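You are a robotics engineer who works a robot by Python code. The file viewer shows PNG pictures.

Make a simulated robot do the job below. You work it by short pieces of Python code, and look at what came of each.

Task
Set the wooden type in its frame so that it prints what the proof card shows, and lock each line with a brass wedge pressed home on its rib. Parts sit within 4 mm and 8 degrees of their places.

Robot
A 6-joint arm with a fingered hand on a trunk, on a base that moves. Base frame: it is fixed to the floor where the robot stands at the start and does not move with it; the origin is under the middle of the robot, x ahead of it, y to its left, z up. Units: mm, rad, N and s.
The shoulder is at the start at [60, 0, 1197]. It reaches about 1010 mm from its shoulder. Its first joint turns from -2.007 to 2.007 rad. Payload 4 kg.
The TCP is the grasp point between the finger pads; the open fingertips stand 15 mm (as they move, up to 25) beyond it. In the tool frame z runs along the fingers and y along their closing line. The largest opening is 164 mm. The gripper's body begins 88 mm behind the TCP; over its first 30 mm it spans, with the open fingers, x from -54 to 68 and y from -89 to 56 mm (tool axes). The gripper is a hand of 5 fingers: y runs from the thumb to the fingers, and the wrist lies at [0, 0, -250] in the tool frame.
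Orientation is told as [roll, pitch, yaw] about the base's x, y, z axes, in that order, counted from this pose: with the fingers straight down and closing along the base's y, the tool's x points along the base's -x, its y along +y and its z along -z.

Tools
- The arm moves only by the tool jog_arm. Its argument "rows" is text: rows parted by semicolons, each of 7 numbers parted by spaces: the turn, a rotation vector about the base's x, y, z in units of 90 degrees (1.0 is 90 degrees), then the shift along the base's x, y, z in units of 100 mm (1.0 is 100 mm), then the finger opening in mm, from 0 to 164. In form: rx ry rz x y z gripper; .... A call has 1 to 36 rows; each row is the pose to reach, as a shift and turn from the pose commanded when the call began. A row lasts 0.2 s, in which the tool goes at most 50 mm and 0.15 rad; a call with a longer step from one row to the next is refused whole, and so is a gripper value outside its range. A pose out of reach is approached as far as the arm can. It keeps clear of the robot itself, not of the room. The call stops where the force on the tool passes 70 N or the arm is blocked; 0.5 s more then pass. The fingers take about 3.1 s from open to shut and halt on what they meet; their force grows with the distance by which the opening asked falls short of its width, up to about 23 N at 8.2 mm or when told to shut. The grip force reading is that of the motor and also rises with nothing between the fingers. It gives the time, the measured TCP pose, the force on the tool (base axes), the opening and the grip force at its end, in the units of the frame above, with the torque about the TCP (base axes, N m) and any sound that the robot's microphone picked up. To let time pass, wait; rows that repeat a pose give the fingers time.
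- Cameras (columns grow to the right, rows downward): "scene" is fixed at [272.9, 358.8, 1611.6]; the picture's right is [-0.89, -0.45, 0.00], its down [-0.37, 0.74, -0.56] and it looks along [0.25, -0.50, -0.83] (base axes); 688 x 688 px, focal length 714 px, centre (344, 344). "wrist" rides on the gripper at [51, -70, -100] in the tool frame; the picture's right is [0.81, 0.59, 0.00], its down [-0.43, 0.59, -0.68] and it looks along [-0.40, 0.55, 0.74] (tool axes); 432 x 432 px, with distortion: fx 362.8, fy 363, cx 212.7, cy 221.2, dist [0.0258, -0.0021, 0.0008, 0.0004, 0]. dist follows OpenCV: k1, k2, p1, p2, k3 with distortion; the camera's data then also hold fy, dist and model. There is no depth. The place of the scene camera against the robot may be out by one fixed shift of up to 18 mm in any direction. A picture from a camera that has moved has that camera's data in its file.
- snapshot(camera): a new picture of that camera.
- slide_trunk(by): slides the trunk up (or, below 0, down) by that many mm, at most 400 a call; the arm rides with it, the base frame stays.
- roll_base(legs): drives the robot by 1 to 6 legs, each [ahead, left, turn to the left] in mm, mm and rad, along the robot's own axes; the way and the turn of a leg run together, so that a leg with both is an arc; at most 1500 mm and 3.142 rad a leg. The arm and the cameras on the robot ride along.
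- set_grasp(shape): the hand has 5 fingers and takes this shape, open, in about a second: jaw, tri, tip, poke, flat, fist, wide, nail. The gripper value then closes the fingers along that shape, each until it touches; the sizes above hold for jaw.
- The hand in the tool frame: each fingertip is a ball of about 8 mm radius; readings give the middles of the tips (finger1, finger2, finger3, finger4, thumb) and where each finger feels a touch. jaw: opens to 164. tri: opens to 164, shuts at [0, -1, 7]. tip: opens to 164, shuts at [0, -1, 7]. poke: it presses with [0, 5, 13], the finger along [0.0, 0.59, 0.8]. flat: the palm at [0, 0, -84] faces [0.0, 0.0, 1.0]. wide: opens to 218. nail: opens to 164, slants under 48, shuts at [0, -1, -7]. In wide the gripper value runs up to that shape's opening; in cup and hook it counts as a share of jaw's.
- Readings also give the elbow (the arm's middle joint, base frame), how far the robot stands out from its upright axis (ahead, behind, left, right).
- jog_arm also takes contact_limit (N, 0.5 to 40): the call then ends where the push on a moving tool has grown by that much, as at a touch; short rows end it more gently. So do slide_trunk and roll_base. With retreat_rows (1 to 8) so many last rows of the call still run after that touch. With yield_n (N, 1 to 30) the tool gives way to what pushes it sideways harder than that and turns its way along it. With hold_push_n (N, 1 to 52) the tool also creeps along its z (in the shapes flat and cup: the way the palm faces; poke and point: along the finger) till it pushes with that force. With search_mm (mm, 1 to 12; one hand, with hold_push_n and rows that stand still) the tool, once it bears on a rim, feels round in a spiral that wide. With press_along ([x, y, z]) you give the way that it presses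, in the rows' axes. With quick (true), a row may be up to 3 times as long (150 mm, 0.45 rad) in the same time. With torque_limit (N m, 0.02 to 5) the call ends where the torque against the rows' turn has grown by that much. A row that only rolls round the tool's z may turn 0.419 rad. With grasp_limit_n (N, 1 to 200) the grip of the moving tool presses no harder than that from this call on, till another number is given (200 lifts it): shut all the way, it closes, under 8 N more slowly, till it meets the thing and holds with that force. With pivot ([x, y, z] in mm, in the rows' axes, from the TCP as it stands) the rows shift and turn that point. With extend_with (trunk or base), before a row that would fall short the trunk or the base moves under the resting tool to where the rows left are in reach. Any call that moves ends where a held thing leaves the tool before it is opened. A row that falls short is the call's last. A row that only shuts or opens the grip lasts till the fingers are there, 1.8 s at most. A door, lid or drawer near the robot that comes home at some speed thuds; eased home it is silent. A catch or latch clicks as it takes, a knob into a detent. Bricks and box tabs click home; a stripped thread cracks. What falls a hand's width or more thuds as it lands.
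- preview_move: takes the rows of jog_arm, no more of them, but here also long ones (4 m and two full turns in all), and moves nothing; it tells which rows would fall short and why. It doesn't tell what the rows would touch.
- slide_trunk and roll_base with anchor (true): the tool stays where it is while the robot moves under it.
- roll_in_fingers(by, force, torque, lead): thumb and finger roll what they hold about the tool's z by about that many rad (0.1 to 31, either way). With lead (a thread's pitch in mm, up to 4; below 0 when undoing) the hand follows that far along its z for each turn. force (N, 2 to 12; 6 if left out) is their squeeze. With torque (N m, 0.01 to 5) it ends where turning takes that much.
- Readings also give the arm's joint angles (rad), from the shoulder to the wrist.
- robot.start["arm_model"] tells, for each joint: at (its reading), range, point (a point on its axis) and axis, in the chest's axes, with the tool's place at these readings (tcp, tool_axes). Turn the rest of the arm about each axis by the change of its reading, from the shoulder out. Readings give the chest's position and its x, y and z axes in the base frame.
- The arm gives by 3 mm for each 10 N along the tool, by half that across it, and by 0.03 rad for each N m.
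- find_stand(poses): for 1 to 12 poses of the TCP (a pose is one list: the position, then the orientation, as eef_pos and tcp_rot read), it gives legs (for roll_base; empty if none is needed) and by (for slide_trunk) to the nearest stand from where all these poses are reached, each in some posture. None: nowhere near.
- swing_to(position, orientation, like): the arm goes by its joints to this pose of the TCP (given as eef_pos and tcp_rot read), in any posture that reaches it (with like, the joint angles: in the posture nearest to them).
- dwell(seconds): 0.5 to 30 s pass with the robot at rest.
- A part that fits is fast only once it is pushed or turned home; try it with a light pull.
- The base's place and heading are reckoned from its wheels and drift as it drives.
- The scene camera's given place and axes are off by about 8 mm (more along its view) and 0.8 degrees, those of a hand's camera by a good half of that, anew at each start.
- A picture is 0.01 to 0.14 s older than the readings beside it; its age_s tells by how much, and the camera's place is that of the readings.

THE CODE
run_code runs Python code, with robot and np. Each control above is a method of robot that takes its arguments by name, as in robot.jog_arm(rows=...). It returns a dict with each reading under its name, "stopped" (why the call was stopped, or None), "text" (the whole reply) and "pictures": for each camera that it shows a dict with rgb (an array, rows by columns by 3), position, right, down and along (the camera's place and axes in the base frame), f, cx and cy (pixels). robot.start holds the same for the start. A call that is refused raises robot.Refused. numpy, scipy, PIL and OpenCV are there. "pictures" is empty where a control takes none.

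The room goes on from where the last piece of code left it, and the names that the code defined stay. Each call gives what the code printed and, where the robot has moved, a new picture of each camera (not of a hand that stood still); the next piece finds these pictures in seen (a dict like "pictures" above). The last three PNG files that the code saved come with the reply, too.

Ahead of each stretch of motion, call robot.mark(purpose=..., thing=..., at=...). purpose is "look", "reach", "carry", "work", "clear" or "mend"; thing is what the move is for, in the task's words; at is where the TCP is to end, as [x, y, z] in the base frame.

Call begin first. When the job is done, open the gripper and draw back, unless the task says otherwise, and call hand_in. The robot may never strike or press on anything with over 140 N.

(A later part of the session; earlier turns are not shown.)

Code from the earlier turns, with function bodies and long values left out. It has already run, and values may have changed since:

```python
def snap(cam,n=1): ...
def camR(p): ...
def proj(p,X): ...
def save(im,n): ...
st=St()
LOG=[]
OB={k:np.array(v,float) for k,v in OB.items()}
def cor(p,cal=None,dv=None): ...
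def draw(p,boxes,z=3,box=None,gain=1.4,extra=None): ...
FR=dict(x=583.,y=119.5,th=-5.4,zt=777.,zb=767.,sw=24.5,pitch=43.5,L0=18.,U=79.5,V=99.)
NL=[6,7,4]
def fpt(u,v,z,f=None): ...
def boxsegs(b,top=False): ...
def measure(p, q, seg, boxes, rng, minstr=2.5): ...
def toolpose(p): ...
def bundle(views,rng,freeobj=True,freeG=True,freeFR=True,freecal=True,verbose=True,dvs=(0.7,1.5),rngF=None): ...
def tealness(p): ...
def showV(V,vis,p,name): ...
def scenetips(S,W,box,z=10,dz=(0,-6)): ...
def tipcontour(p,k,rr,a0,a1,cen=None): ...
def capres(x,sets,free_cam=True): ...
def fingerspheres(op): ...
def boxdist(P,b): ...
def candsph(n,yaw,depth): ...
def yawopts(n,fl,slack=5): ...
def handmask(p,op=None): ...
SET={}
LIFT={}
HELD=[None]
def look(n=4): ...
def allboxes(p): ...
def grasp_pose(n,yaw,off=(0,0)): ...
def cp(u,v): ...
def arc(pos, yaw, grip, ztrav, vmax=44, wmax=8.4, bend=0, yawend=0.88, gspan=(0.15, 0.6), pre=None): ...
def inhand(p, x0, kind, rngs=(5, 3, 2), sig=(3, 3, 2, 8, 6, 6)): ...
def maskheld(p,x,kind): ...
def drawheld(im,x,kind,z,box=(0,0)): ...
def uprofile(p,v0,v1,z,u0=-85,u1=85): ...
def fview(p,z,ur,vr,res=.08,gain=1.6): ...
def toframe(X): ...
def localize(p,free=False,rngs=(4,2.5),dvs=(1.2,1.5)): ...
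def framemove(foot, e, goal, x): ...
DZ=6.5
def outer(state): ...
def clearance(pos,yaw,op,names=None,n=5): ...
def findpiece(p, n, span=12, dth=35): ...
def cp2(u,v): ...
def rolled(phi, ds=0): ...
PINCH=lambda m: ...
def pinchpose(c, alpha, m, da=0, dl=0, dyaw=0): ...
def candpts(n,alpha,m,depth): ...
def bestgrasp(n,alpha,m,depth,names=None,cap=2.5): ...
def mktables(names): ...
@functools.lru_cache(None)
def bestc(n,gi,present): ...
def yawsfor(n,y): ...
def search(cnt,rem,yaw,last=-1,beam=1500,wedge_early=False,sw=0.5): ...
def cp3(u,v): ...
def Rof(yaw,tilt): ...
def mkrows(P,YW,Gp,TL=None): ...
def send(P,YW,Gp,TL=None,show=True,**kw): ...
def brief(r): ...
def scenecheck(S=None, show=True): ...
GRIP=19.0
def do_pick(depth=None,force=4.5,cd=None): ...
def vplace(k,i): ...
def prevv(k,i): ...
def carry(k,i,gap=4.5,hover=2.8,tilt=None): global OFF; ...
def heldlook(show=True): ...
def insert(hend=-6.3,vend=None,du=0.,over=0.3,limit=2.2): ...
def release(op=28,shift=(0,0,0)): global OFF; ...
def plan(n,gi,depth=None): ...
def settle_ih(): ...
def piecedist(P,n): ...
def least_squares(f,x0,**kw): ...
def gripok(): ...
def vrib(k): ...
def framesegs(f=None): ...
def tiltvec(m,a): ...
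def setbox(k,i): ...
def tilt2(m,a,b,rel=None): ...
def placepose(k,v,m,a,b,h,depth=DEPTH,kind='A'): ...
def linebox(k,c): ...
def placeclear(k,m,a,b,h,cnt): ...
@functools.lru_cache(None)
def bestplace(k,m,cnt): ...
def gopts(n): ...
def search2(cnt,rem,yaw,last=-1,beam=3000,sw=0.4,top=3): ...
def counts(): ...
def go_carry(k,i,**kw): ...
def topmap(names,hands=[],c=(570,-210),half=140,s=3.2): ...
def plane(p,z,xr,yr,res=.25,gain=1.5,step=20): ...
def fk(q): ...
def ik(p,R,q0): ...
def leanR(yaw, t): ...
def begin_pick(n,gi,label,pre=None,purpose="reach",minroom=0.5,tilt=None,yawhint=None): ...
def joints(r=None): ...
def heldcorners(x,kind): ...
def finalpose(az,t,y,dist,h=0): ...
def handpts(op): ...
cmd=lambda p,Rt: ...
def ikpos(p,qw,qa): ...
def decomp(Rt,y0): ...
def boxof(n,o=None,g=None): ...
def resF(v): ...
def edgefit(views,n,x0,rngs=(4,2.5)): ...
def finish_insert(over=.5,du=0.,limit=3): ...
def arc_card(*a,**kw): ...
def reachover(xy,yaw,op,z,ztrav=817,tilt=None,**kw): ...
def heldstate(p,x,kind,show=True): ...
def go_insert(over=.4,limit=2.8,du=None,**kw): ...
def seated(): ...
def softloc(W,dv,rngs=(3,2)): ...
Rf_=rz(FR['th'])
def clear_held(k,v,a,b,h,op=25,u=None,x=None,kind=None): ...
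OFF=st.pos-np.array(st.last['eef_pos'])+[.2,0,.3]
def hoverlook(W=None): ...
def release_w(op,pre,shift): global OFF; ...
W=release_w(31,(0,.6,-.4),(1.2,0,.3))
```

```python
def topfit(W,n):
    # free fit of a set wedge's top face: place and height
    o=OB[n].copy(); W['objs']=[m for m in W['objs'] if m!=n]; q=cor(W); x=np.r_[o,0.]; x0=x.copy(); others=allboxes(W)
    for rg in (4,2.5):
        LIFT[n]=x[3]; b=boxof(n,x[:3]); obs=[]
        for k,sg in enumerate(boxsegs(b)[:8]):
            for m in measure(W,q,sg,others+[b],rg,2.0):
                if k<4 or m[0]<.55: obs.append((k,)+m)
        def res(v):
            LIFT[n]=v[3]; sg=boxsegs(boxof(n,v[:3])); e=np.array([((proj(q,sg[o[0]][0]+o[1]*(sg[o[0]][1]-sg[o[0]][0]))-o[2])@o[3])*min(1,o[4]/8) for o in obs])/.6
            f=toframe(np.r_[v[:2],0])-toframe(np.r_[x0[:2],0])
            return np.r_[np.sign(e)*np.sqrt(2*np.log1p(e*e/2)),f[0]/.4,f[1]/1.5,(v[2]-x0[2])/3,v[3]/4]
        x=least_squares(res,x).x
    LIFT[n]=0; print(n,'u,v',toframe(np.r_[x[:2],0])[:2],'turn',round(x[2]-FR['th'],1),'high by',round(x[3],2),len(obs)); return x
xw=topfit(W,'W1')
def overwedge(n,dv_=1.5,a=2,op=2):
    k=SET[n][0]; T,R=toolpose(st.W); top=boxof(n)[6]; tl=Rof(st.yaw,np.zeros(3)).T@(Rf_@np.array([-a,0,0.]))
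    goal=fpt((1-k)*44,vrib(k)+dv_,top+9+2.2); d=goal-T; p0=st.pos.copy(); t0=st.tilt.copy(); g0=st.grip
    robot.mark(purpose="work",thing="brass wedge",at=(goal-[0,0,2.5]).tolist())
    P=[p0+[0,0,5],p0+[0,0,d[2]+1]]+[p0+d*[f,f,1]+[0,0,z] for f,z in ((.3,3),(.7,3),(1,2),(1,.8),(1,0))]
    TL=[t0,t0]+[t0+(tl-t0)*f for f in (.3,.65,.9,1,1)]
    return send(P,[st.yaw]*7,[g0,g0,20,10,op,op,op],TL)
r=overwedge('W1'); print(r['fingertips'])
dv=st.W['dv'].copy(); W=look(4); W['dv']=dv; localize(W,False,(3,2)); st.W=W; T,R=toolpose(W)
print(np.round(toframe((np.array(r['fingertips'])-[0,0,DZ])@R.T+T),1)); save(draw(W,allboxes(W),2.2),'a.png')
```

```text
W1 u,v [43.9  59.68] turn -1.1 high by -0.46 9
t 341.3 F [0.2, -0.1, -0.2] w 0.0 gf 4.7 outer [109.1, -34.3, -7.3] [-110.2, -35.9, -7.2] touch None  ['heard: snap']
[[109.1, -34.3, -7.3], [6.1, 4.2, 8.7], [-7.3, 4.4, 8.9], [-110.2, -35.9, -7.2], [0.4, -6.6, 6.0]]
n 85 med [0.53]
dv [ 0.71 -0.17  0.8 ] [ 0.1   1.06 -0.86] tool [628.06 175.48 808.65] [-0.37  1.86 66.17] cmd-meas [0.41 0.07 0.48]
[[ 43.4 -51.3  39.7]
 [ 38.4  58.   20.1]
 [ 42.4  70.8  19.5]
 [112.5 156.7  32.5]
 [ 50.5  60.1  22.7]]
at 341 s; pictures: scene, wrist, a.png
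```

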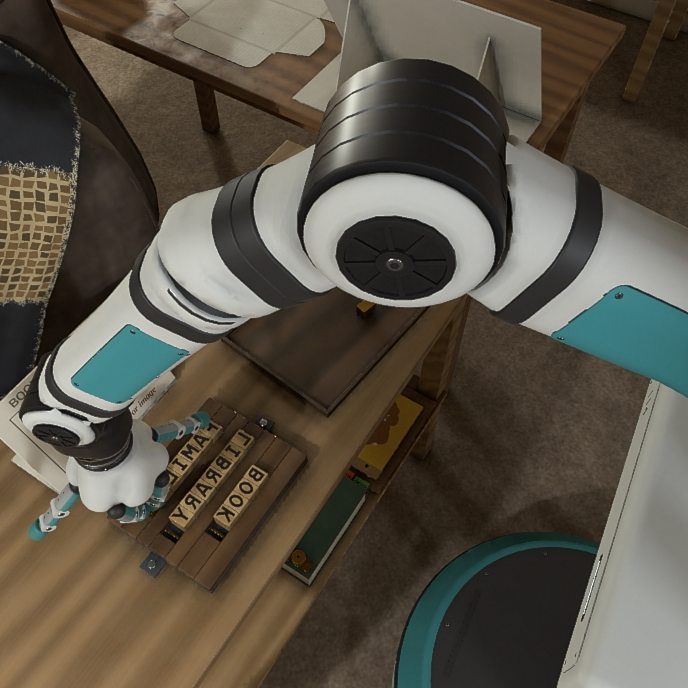

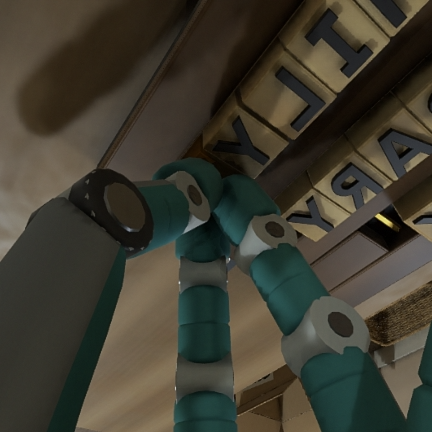

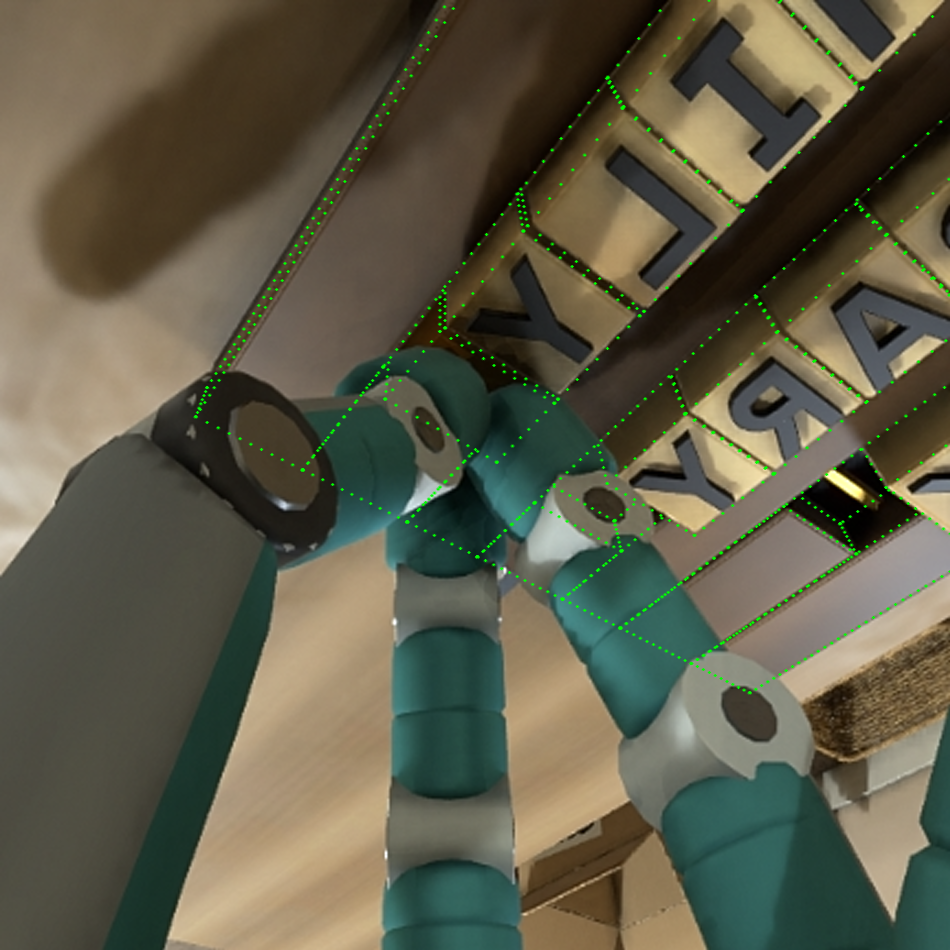

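```python
print(r['text']); print({k:v for k,v in r.items() if k not in('text','pictures')}); print(LOG[-2]['text'][:900])
print([ (q['t'],[l for l in q['text'].split('\n') if 'heard' in l]) for q in LOG if 'heard' in q['text']])
```

```text
t: 341.3
eef_pos: [627.6, 175.7, 807.2]
tcp_rot: [-0.005, 0.031, 1.158]
force: [0.2, -0.1, -0.2]
wrist_torque: [0.01, -0.05, 0.0]
width: 0.0
gripper_force: 4.7
shape: tip
fingertips: [[109.1, -34.3, -7.3], [6.1, 4.2, 8.7], [-7.3, 4.4, 8.9], [-110.2, -35.9, -7.2], [0.4, -6.6, 6.0]]
joint angles: [-0.309, 1.0, 0.0, 1.482, -0.04, 0.675, -2.386]
elbow: [362.6, 99.0, 1355.1]
joints allow a turn about the tool's z of: [5.411, -0.524]
trunk travel left (down, up): [-725.0, 265.0]
robot x, y, heading: [1.9, 0.6, -0.0]
stands out: [719.0, 308.0, 308.0, 308.0]
chest position: [1.7, 1.4, 1196.4]
chest axes: [[1.0, 0.0001, -0.0019], [-0.0001, 1.0, -0.0016], [0.0019, 0.0016, 1.0]]
heard: snap
{'stopped': None, 't': 341.3, 'eef_pos': [627.6, 175.7, 807.2], 'tcp_rot': [-0.005, 0.031, 1.158], 'force': [0.2, -0.1, -0.2], 'wrist_torque': [0.01, -0.05, 0.0], 'width': 0.0, 'gripper_force': 4.7, 'shape': 'tip', 'fingertips': [[109.1, -34.3, -7.3], [6.1, 4.2, 8.7], [-7.3, 4.4, 8.9], [-110.2, -35.9, -7.2], [0.4, -6.6, 6.0]], 'joint angles': [-0.309, 1.0, 0.0, 1.482, -0.04, 0.675, -2.386], 'elbow': [362.6, 99.0, 1355.1], "joints allow a turn about the tool's z of": [5.411, -0.524], 'trunk travel left (down, up)': [-725.0, 265.0], 'robot x, y, heading': [1.9, 0.6, -0.0], 'stands out': [719.0, 308.0, 308.0, 308.0], 'chest position': [1.7, 1.4, 1196.4], 'chest axes': [[1.0, 0.0001, -0.0019], [-0.0001, 1.0, -0.0016], [0.0019, 0.0016, 1.0]], 'heard': 'snap'}
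t: 339.4
eef_pos: [629.8, 180.4, 796.3]
tcp_rot: [0.028, 0.098, 1.159]
force: [1.0, 0.0, 0.6]
wrist_torque: [-0.04, -0.01, -0.01]
width: 31.3
gripper_force: 0.2
shape: tip
fingertips: [[107.7, -35.4, -6.3], [13.2, 18.8, 7.2], [-14.1, 18.9, 6.4], [-110.2, -35.9, -7.2], [0.3, -23.9, 6.5]]
joint angles: [-0.326, 1.066, 0.0, 1.379, -0.072, 0.784, -2.347]
elbow: [370.6, 107.3, 1332.1]
joints allow a turn about the tool's z of: [5.236, -0.524]
trunk travel left (down, up): [-725.0, 265.0]
robot x, y, heading: [1.9, 0.6, -0.0]
stands out: [721.0, 308.0, 308.0, 308.0]
chest position: [1.9, 1.4, 1196.4]
chest axes: [[1.0, 0.0, -0.0021], [0.0, 1.0, -0.0016], [0.0021, 0.0016, 1.0]]
[(341.3, ['heard: snap'])]
at 341 s; pictures: none, as the robot has not moved
```

```python
e0=np.array(st.last['eef_pos']); p0=st.pos.copy()
rows='; '.join(['0 0 0 0 0 0 2']*10)
r=robot.jog_arm(rows=rows,hold_push_n=18); st.last=r; LOG.append(r); print(r['text'][:700]); print(r.get('heard'),r['stopped'])
e1=np.array(r['eef_pos']); print('sank',e0-e1)
```

```text
t: 343.4
eef_pos: [628.1, 175.9, 806.8]
tcp_rot: [-0.002, 0.027, 1.157]
force: [-3.3, 2.3, 17.9]
mean force: [-2.8, 1.24, 16.7]
wrist_torque: [0.05, 0.21, 0.04]
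width: 0.0
gripper_force: 6.7
shape: tip
fingertips: [[88.8, -28.6, 5.5], [4.8, 3.2, 9.2], [-6.3, 4.1, 8.6], [-97.2, -30.4, 1.8], [-0.6, -7.2, 7.2]]
touch: [-, [2.2, 5.0, 13.9], -, -, -]
joint angles: [-0.309, 1.009, 0.0, 1.468, -0.037, 0.681, -2.393]
elbow: [363.7, 96.5, 1353.7]
joints allow a turn about the tool's z of: [5.411, -0.524]
trunk travel left (down, up): [-725.0, 265.0]
robot x, y, heading: [1.9, 0.6, -0.0]
stands out: [710.0, 308.0, 308.0, 308.0]
chest position: [1.3, 2.1, 1197.1]
chest axes: [[1.0, 0.0, -0.0003], [0.0,
None None
sank [-0.5 -0.2  0.4]
at 343 s; pictures: scene, wrist
```

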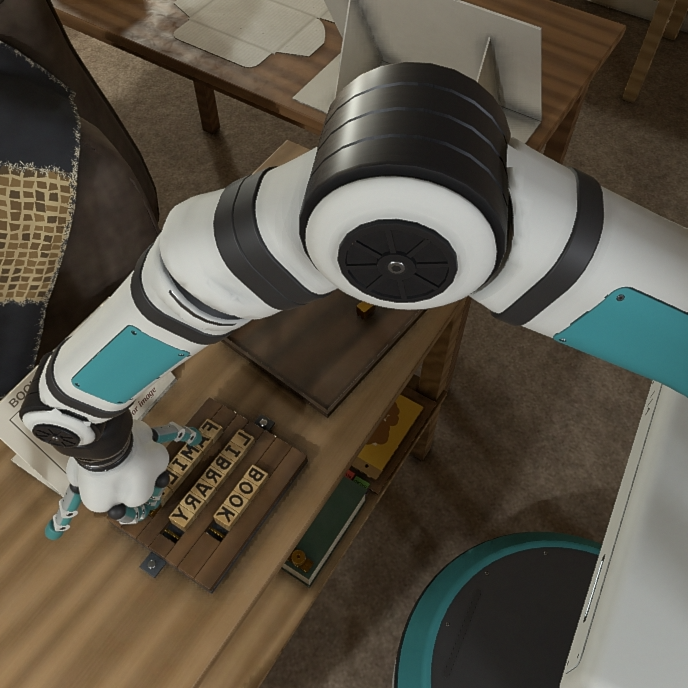

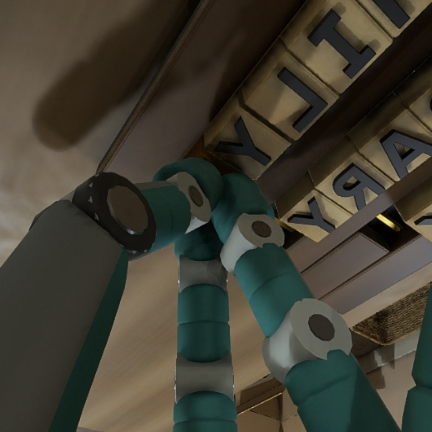

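```python
print([(q['t'],q['width'],q['gripper_force']) for q in LOG if q['width']<4])
st.pos=st.pos-[0,0,5.5]; st.grip=2
OB['W1']=np.r_[xw[:2],FR['th']]
W=begin_pick('W3',2,'brass wedge'); print(st.pos-np.array(st.last['eef_pos']))
S=snap('scene',5); save(draw(S,[],7,(110,440,250,580),gain=1.6),'c.png')
```

```text
[(341.3, 0.0, 4.7), (343.4, 0.0, 6.7)]
W3 plan (array([ 0.,  0.,  0., 31.]), np.float64(3.0), np.float64(44.5), np.float64(35.5)) yaw -2
rows 16 card 31
t 347.6 F [0.5, 0.3, -0.3] w 31.3 gf 0.0 outer [112.2, -37.1, -10.8] [-112.9, -36.6, -11.0] touch None  []
n 6 med [0.43]
dv [-0.61 -0.48  0.73] [ 0.08 -0.04  0.02] tool [ 520.02 -219.23  807.82] [ 0.2   0.05 -1.32] cmd-meas [-0.83  1.2   3.65]
W3 shift [ 0.89  0.88 -0.56] eef-meas [-1.43  0.05 -2.28]
[-0.01  0.67  5.37]
at 348 s; pictures: scene, wrist, a.png, b.png, c.png
```

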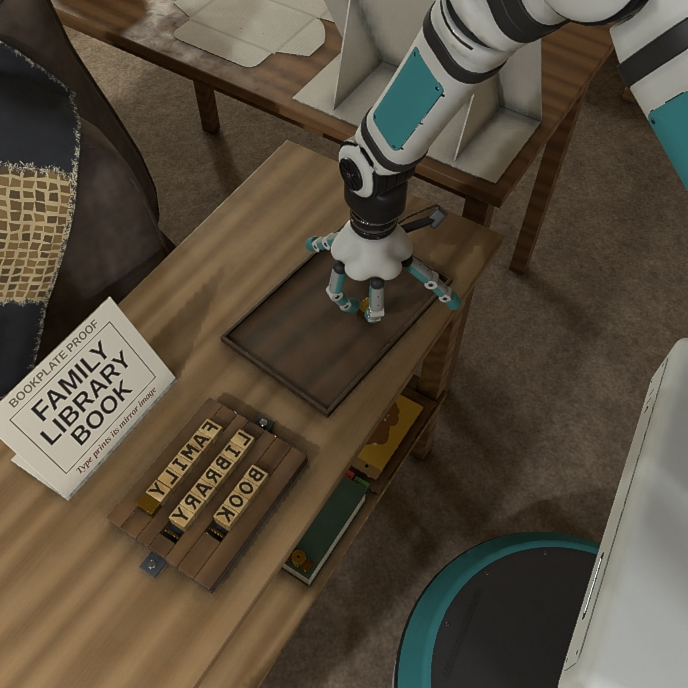

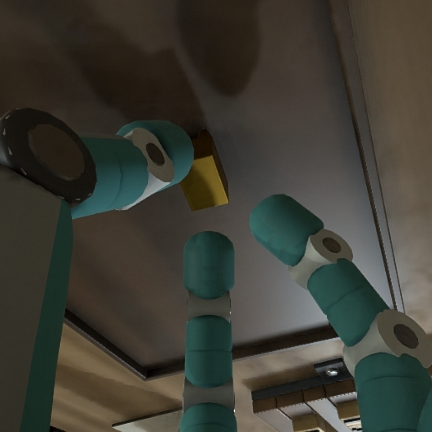

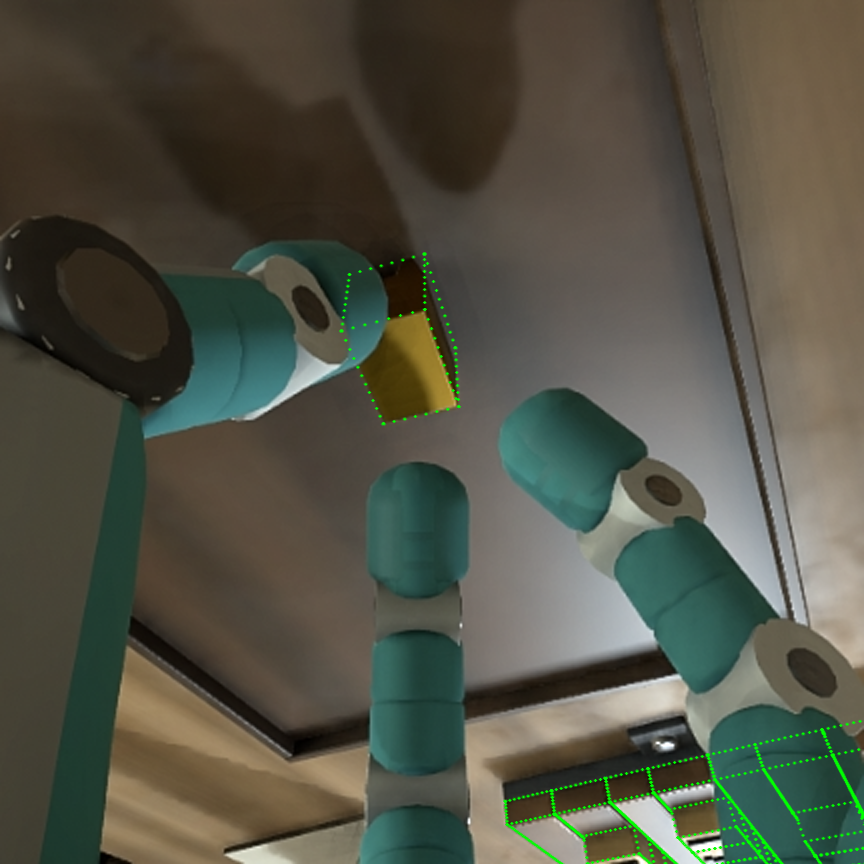

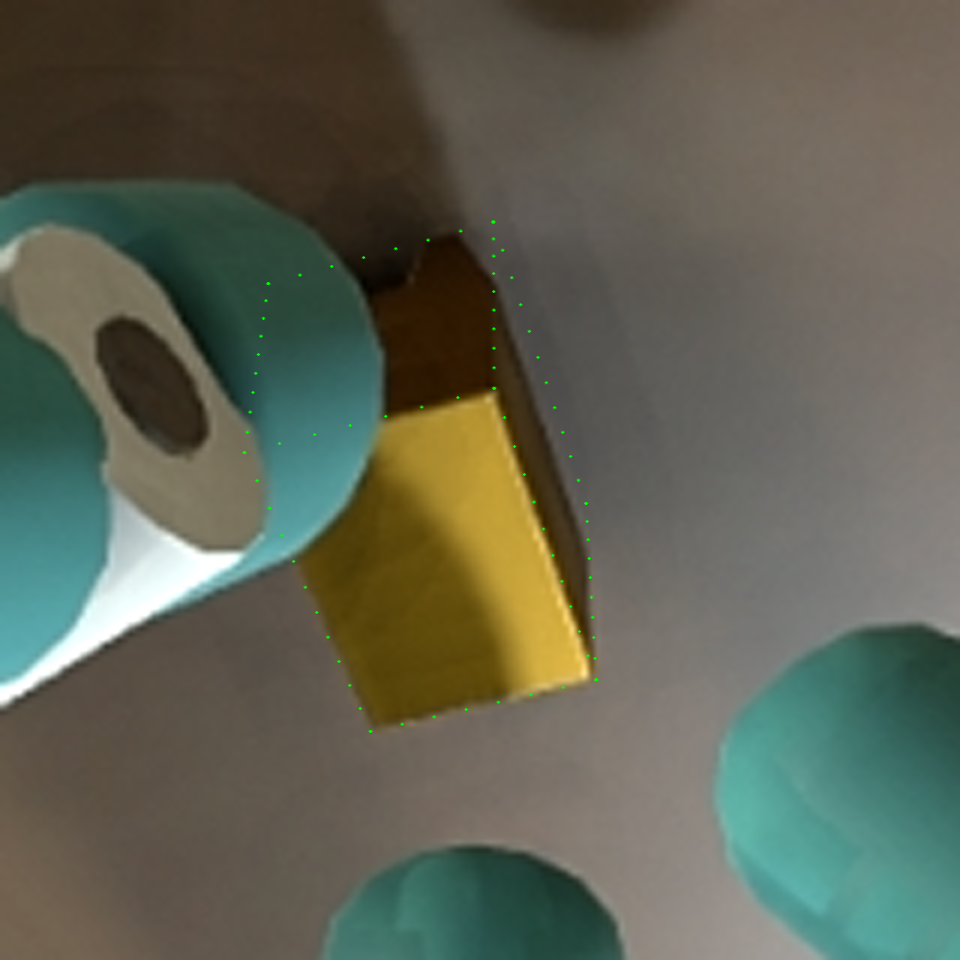

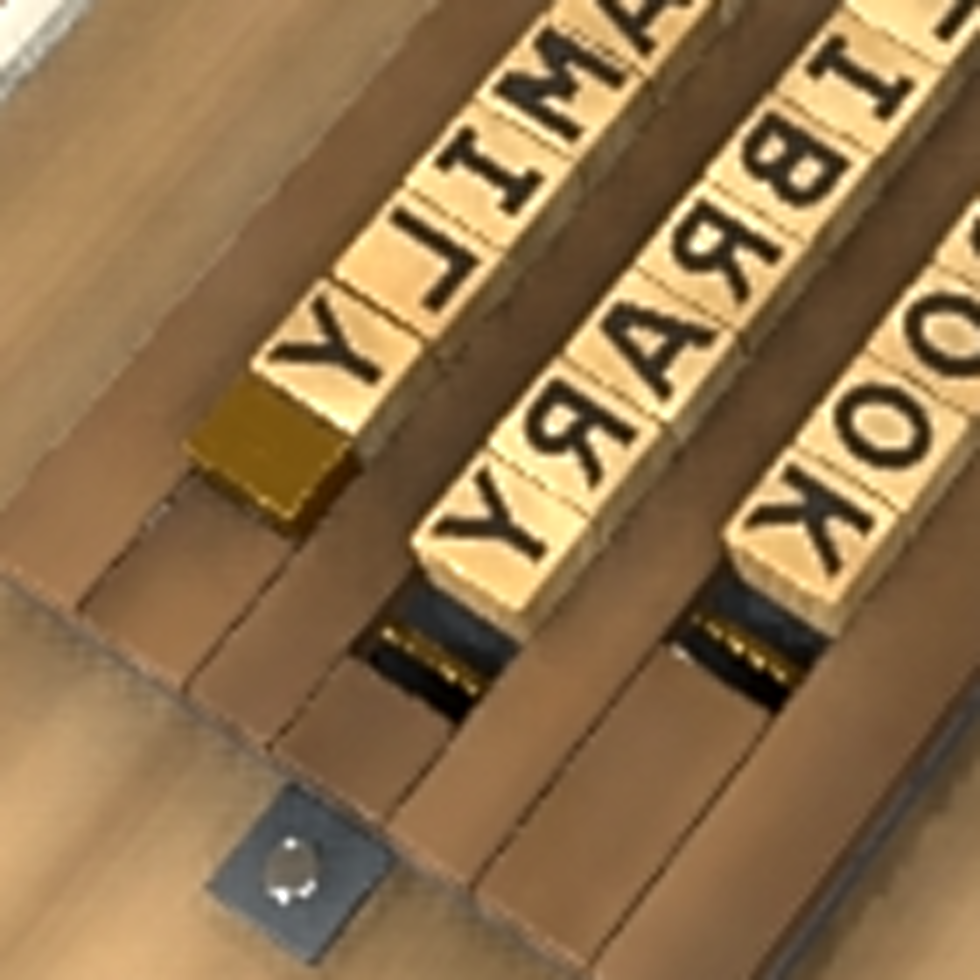

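```python
W=do_pick(depth=2.9,force=5.5,cd=(-.5,0,0))
if W is not None and gripok():
    settle_ih(); st.job['v']=vrib(2)+2; W=go_carry(2,4)
    save(drawheld(draw(W,allboxes(W),6,(130,110,290,270),gain=1.8),st.IH,'W',6,(130,110)),'b.png')
```

```text
t 349.0 F [0.3, -0.3, -0.2] w 31.3 gf 0.0 outer [112.2, -37.1, -10.8] [-112.9, -36.6, -11.0] touch None  []
t 350.1 F [1.3, 0.0, -0.2] w 24.2 gf 5.7 outer [105.7, -35.0, -5.4] [-105.7, -34.2, -4.2] touch [None, None, [-8.6, 11.1, 5.8], None, [-2.2, -10.5, 6.6]]  []
inhand [  -5.26   -0.02   -3.42 -106.93   -3.74   -2.01] n 10 med 0.17
expected [  -5.6   -1.    -3.7 -108.     0.     0. ]
n 2 med [0.02]
dv [0.01 0.05 0.15] [ 0.08 -0.02 -0.01] tool [ 518.13 -217.57  790.56] [ 0.25  0.11 -2.14] cmd-meas [-0.44  0.06  2.83]
place (0.705, (3, -3, -4), (0.7, 2.0, 2.2, 14.1))
rows 19 card 133
t 355.0 F [-0.3, 0.7, -0.7] w 23.3 gf 5.0 outer [90.8, -30.6, 4.3] [-90.7, -29.3, 4.2] touch [None, None, [-8.8, 10.6, 5.5], None, [-1.7, -11.8, 5.8]]  []
inhand [  -5.83    0.84   -3.41 -105.76    0.51    0.11] n 11 med 0.41
n 64 med [0.38]
dv [-0.38 -4.27  1.25] [-0.3   2.64  0.71] tool [537.04 166.76 807.04] [  1.8   -3.92 -78.8 ] cmd-meas [-1.09  3.9   2.32]
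foot u,v,h [-41.96  38.1    3.97] top [-43.02  39.44  24.36] turn [-3.81 -2.9   1.45]
at 355 s; pictures: scene, wrist, a.png, b.png
```

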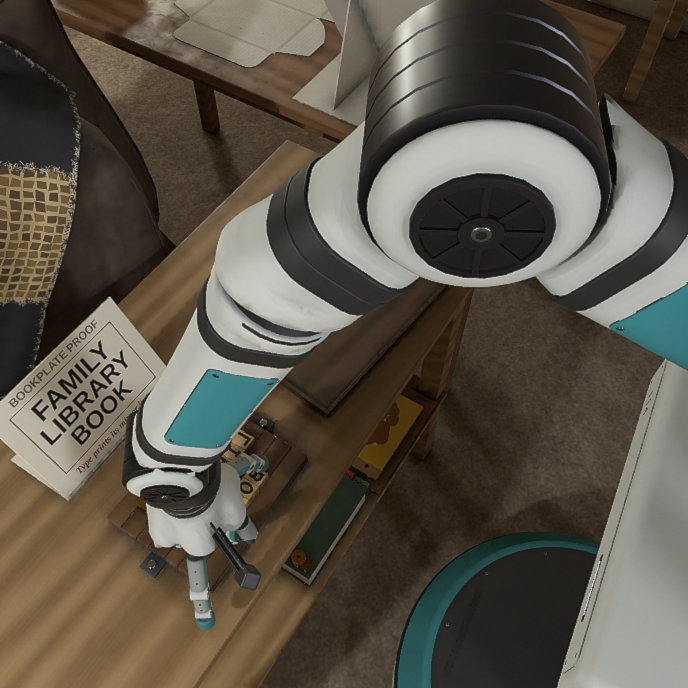

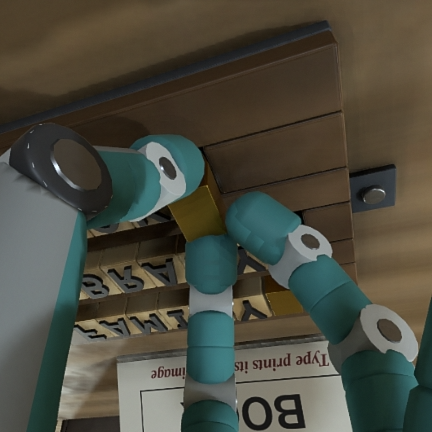

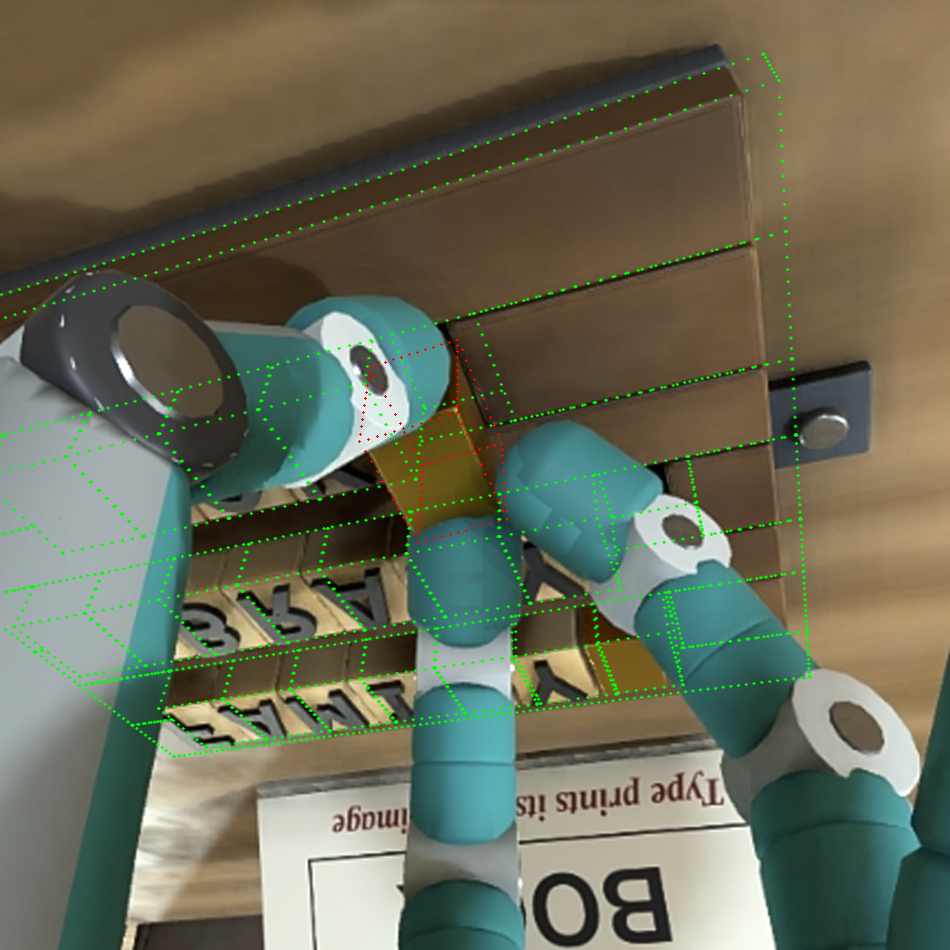

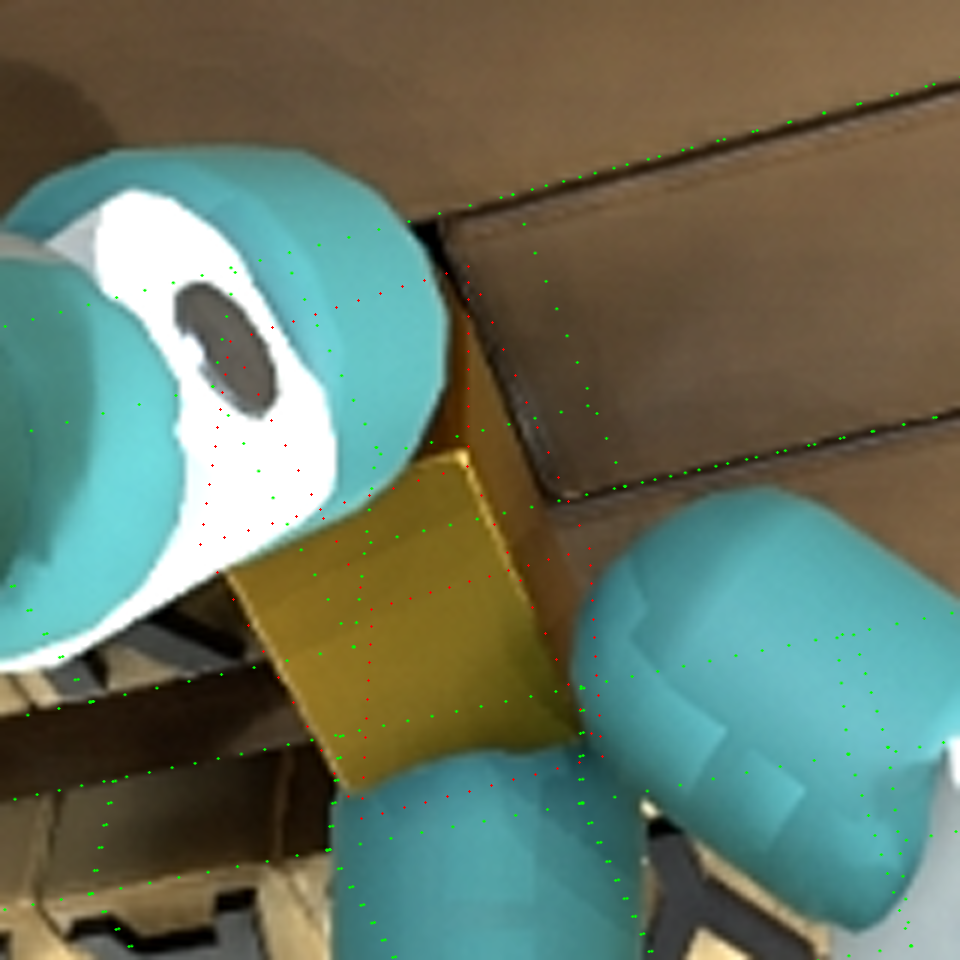

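```python
def reloc(W,starts=((0,0,.8),(-.5,1,1),(.5,-1,.5),(0,2,1))):
    best=None
    for s in starts:
        W['dv']=np.r_[camR(W)@np.array(s,float),0,0,0]
        for rg in (4,3,2): bundle([W],rg,False,False,False,False,dvs=(1.2,1.5),rngF=rg,verbose=False)
        q=cor(W); bx=allboxes(W); e=[]
        for sg in list(framesegs())+[s_ for n_ in W['objs'] for s_ in boxsegs(boxof(n_),n_[0]=='W')]:
            for m in measure(W,q,sg,bx,2.5): e.append(abs((m[1]-proj(q,sg[0]+m[0]*(sg[1]-sg[0])))@m[2]))
        sc=sum(np.exp(-(np.array(e)/.8)**2)); print(s,np.round(W['dv'][:3]@camR(W),2),round(sc,1))
        if best is None or sc>best[0]: best=(sc,W['dv'].copy())
    W['dv']=best[1]; T,R=toolpose(W); print('tool',T,'eef-meas',np.array(st.last['eef_pos'])-T)
W=st.W; reloc(W); st.foot,st.e,_=heldstate(W,st.IH,'W')
save(drawheld(draw(W,allboxes(W),2.2),st.IH,'W',2.2),'a.png')
```

```text
(0, 0, 0.8) [ 0.42 -0.21  0.8 ] 53.4
(-0.5, 1, 1) [ 0.41 -0.2   0.82] 53.3
(0.5, -1, 0.5) [ 0.38 -0.27  0.83] 52.3
(0, 2, 1) [ 0.41 -0.2   0.82] 53.3
tool [537.99 171.09 806.61] eef-meas [-0.89  1.11 -0.51]
foot u,v,h [-41.43  42.53   3.53] top [-42.51  43.84  23.92] turn [-3.74 -2.94  1.57]
at 355 s; pictures: a.png
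```

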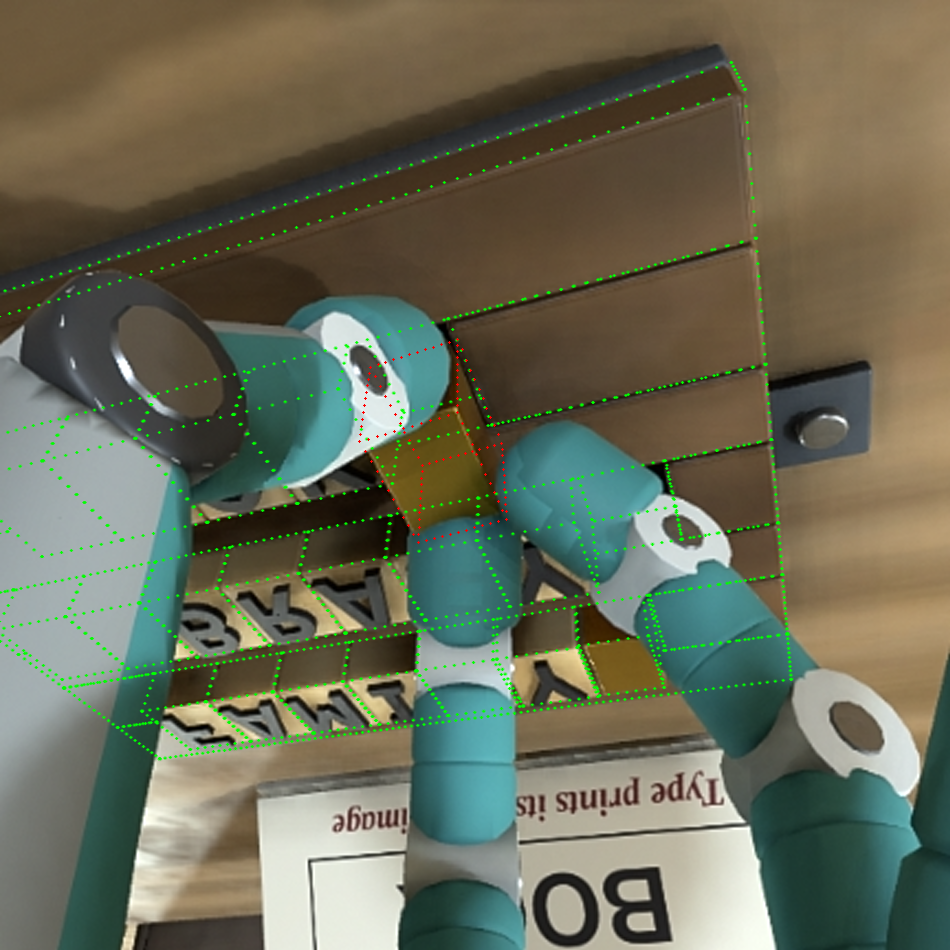

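```python
def heldlook(show=True):
    n=HELD[0]; W=look(5); x0=st.IH.copy(); x0[4:]*=.5
    st.IH=inhand(W,x0,n[0],sig=(2,2,.25,5,1.2,1.2)); maskheld(W,st.IH,n[0]); reloc(W,((0,0,.8),(0,2,1),(0,-2,.5)))
    st.foot,st.e,_=heldstate(W,st.IH,n[0]); st.W=W
    save(drawheld(draw(W,allboxes(W),2.2),st.IH,n[0],2.2),'a.png'); save(drawheld(draw(W,allboxes(W),6,(130,110,290,270),gain=1.8),st.IH,'W',6,(130,110)),'b.png')
    return W
def insert_w(du,dv_,h,a,b,limit=3.3):
    k=st.job['k']; yaw=st.yaw-st.e[2]; tl=Rof(yaw,np.zeros(3)).T@(Rf_@np.array([-a,b,0.])); fl=heldcorners(st.IH,'W')[0][4:].mean(0)
    corr=Rof(yaw,tl)@fl-Rof(st.yaw,st.tilt)@fl
    f=lambda hh,s=1:st.pos+Rf_@((np.array([(1-k)*44+du,vrib(k)+dv_,hh])-st.foot)*[s,s,1])-corr*s
    hs=[st.foot[2]-.3,2.2,1.0,-.2,-1.5,-3,h]; P=[f(hs[0],.7)]+[f(x) for x in hs[1:]]
    r=send(P,[st.yaw-.7*st.e[2]]+[yaw]*6,[GRIP]*7,[st.tilt+.7*(tl-st.tilt)]+[tl]*6,contact_limit=limit); return heldlook()
print(clear_held(2,40.4,4.5,-3,-4.3))
W=insert_w(1.3,0,-4.4,4.5,-3)
```

```text
([11.0, 2.6, 48.7], [2.2, 4.8, 2.2], 3.4, 14.8, -3.0)
t 356.8 F [2.3, 0.6, 0.4] w 23.3 gf 5.5 outer [90.8, -30.6, 4.3] [-90.7, -29.3, 4.2] touch [None, None, [-10.1, 11.7, 6.2], None, [-2.0, -12.2, 6.0]]  []
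inhand [  -6.06    0.79   -3.41 -106.42    1.16    0.17] n 11 med 0.34
(0, 0, 0.8) [1.09 0.13 1.14] 51.5
(0, 2, 1) [1.09 0.13 1.14] 51.5
(0, -2, 0.5) [0.04 0.12 2.23] 39.7
tool [537.02 168.47 799.34] eef-meas [-2.02  1.13 -0.94]
foot u,v,h [-42.13  38.87  -3.49] top [-43.33  40.95  16.83] turn [-5.82 -3.42 -0.33]
at 357 s; pictures: scene, wrist, a.png, b.png
```

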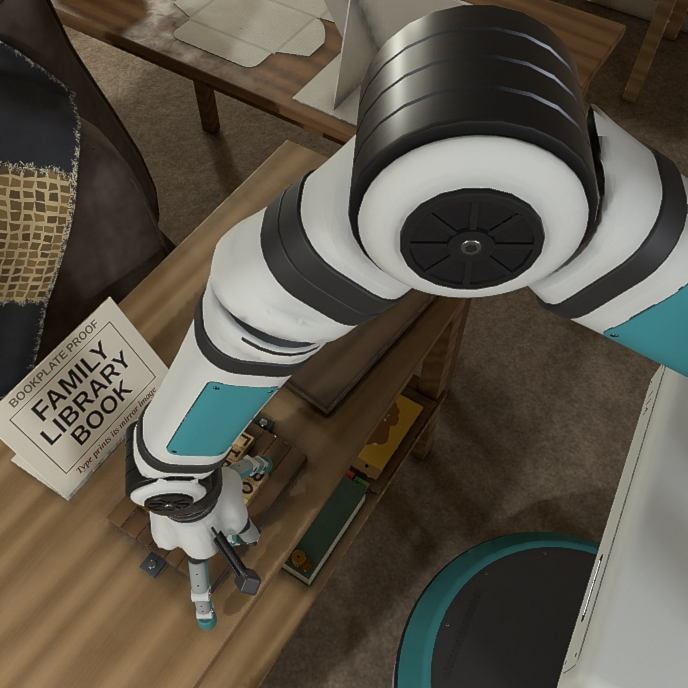

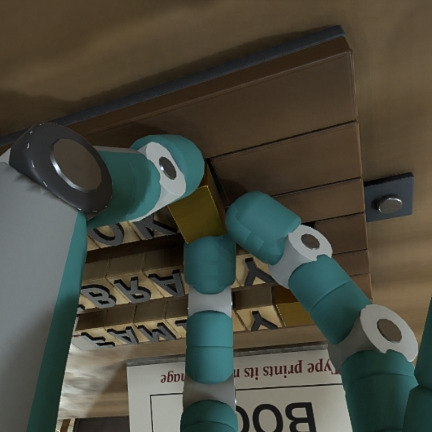

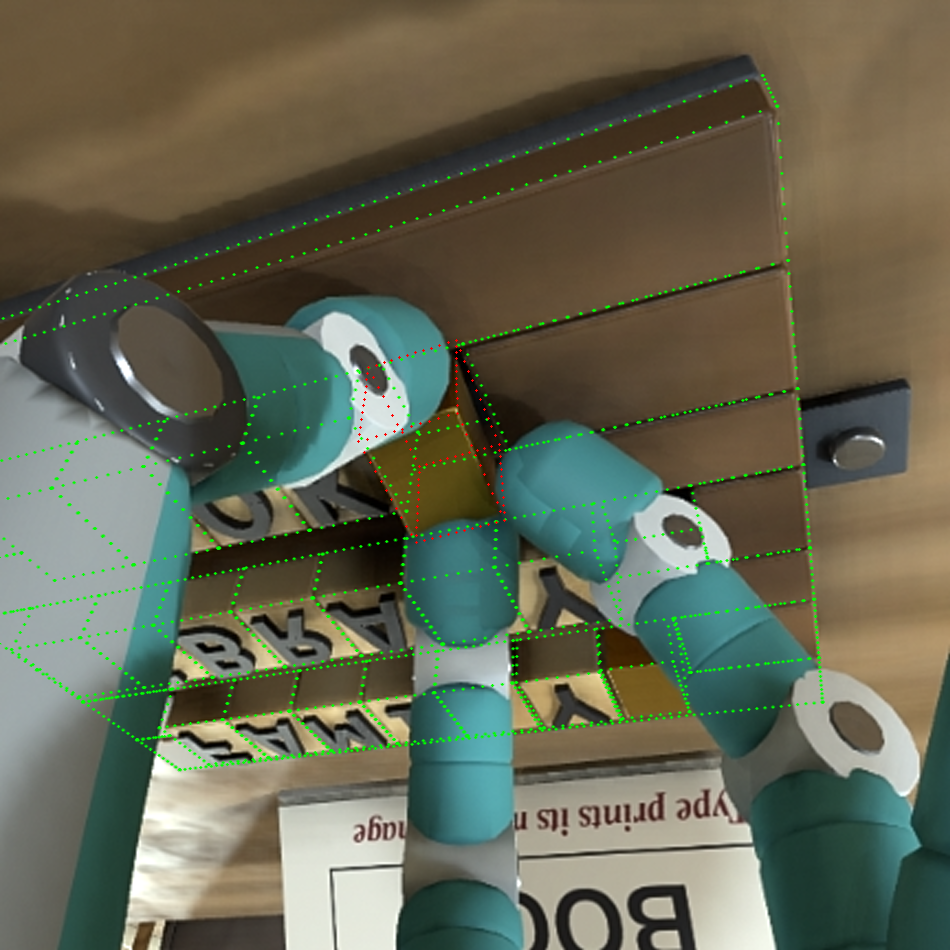

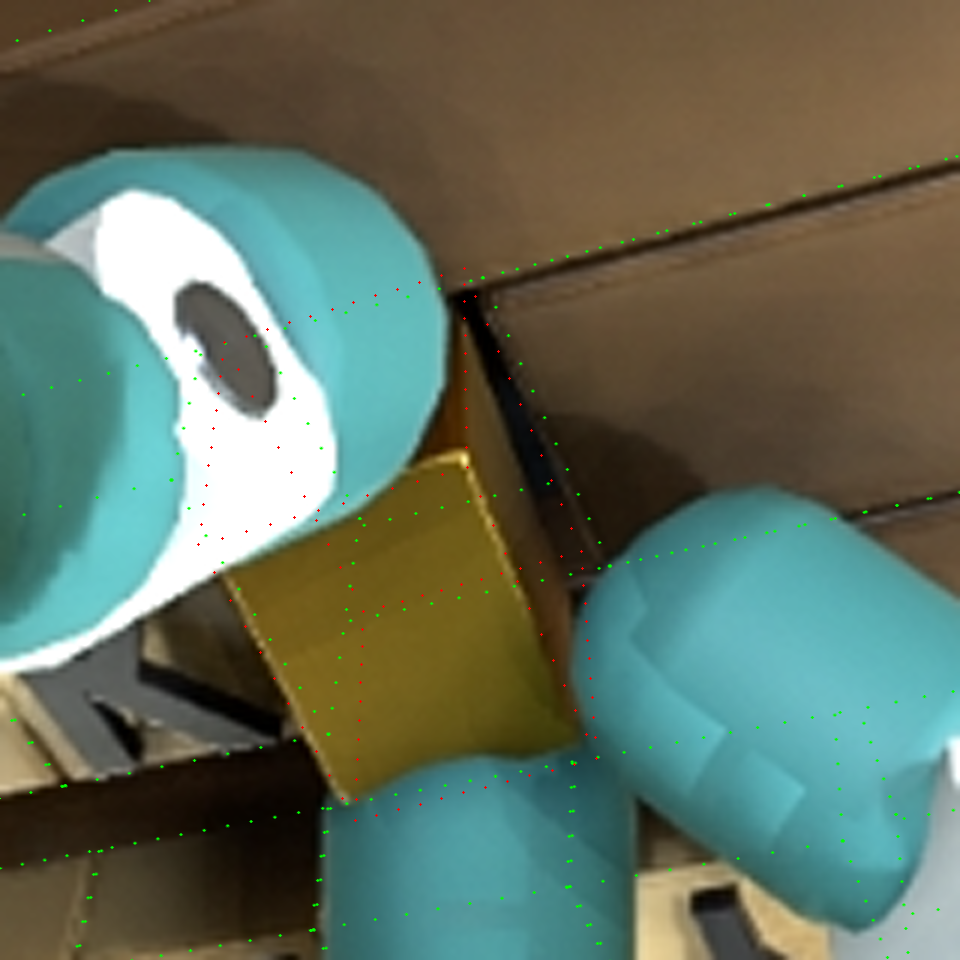

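```python
p0=st.pos.copy(); r=send([p0+Rf_@np.array(d) for d in ((.7,.7,0),(.9,1.2,-.4),(.9,1.2,-1.0))],[st.yaw]*3,[GRIP]*3,contact_limit=4); W=heldlook()
```

```text
t 357.5 F [1.0, -0.9, -0.3] w 23.3 gf 5.2 outer [90.8, -30.6, 4.3] [-90.7, -29.3, 4.2] touch [None, None, [-10.2, 11.7, 5.8], None, [-2.1, -11.9, 6.0]]  []
inhand [  -5.56   -0.8    -3.39 -107.57    0.85    0.29] n 10 med 0.1
(0, 0, 0.8) [ 0.98 -1.83  0.63] 49.2
(0, 2, 1) [ 1.87  2.18 -0.12] 42.1
(0, -2, 0.5) [ 0.89 -1.94  0.78] 49.2
tool [537.21 168.91 798.51] eef-meas [-1.31  1.99 -0.41]
foot u,v,h [-43.66  39.46  -4.45] top [-44.84  41.44  15.88] turn [-5.45 -3.48 -1.43]
at 358 s; pictures: scene, wrist, a.png, b.png
```

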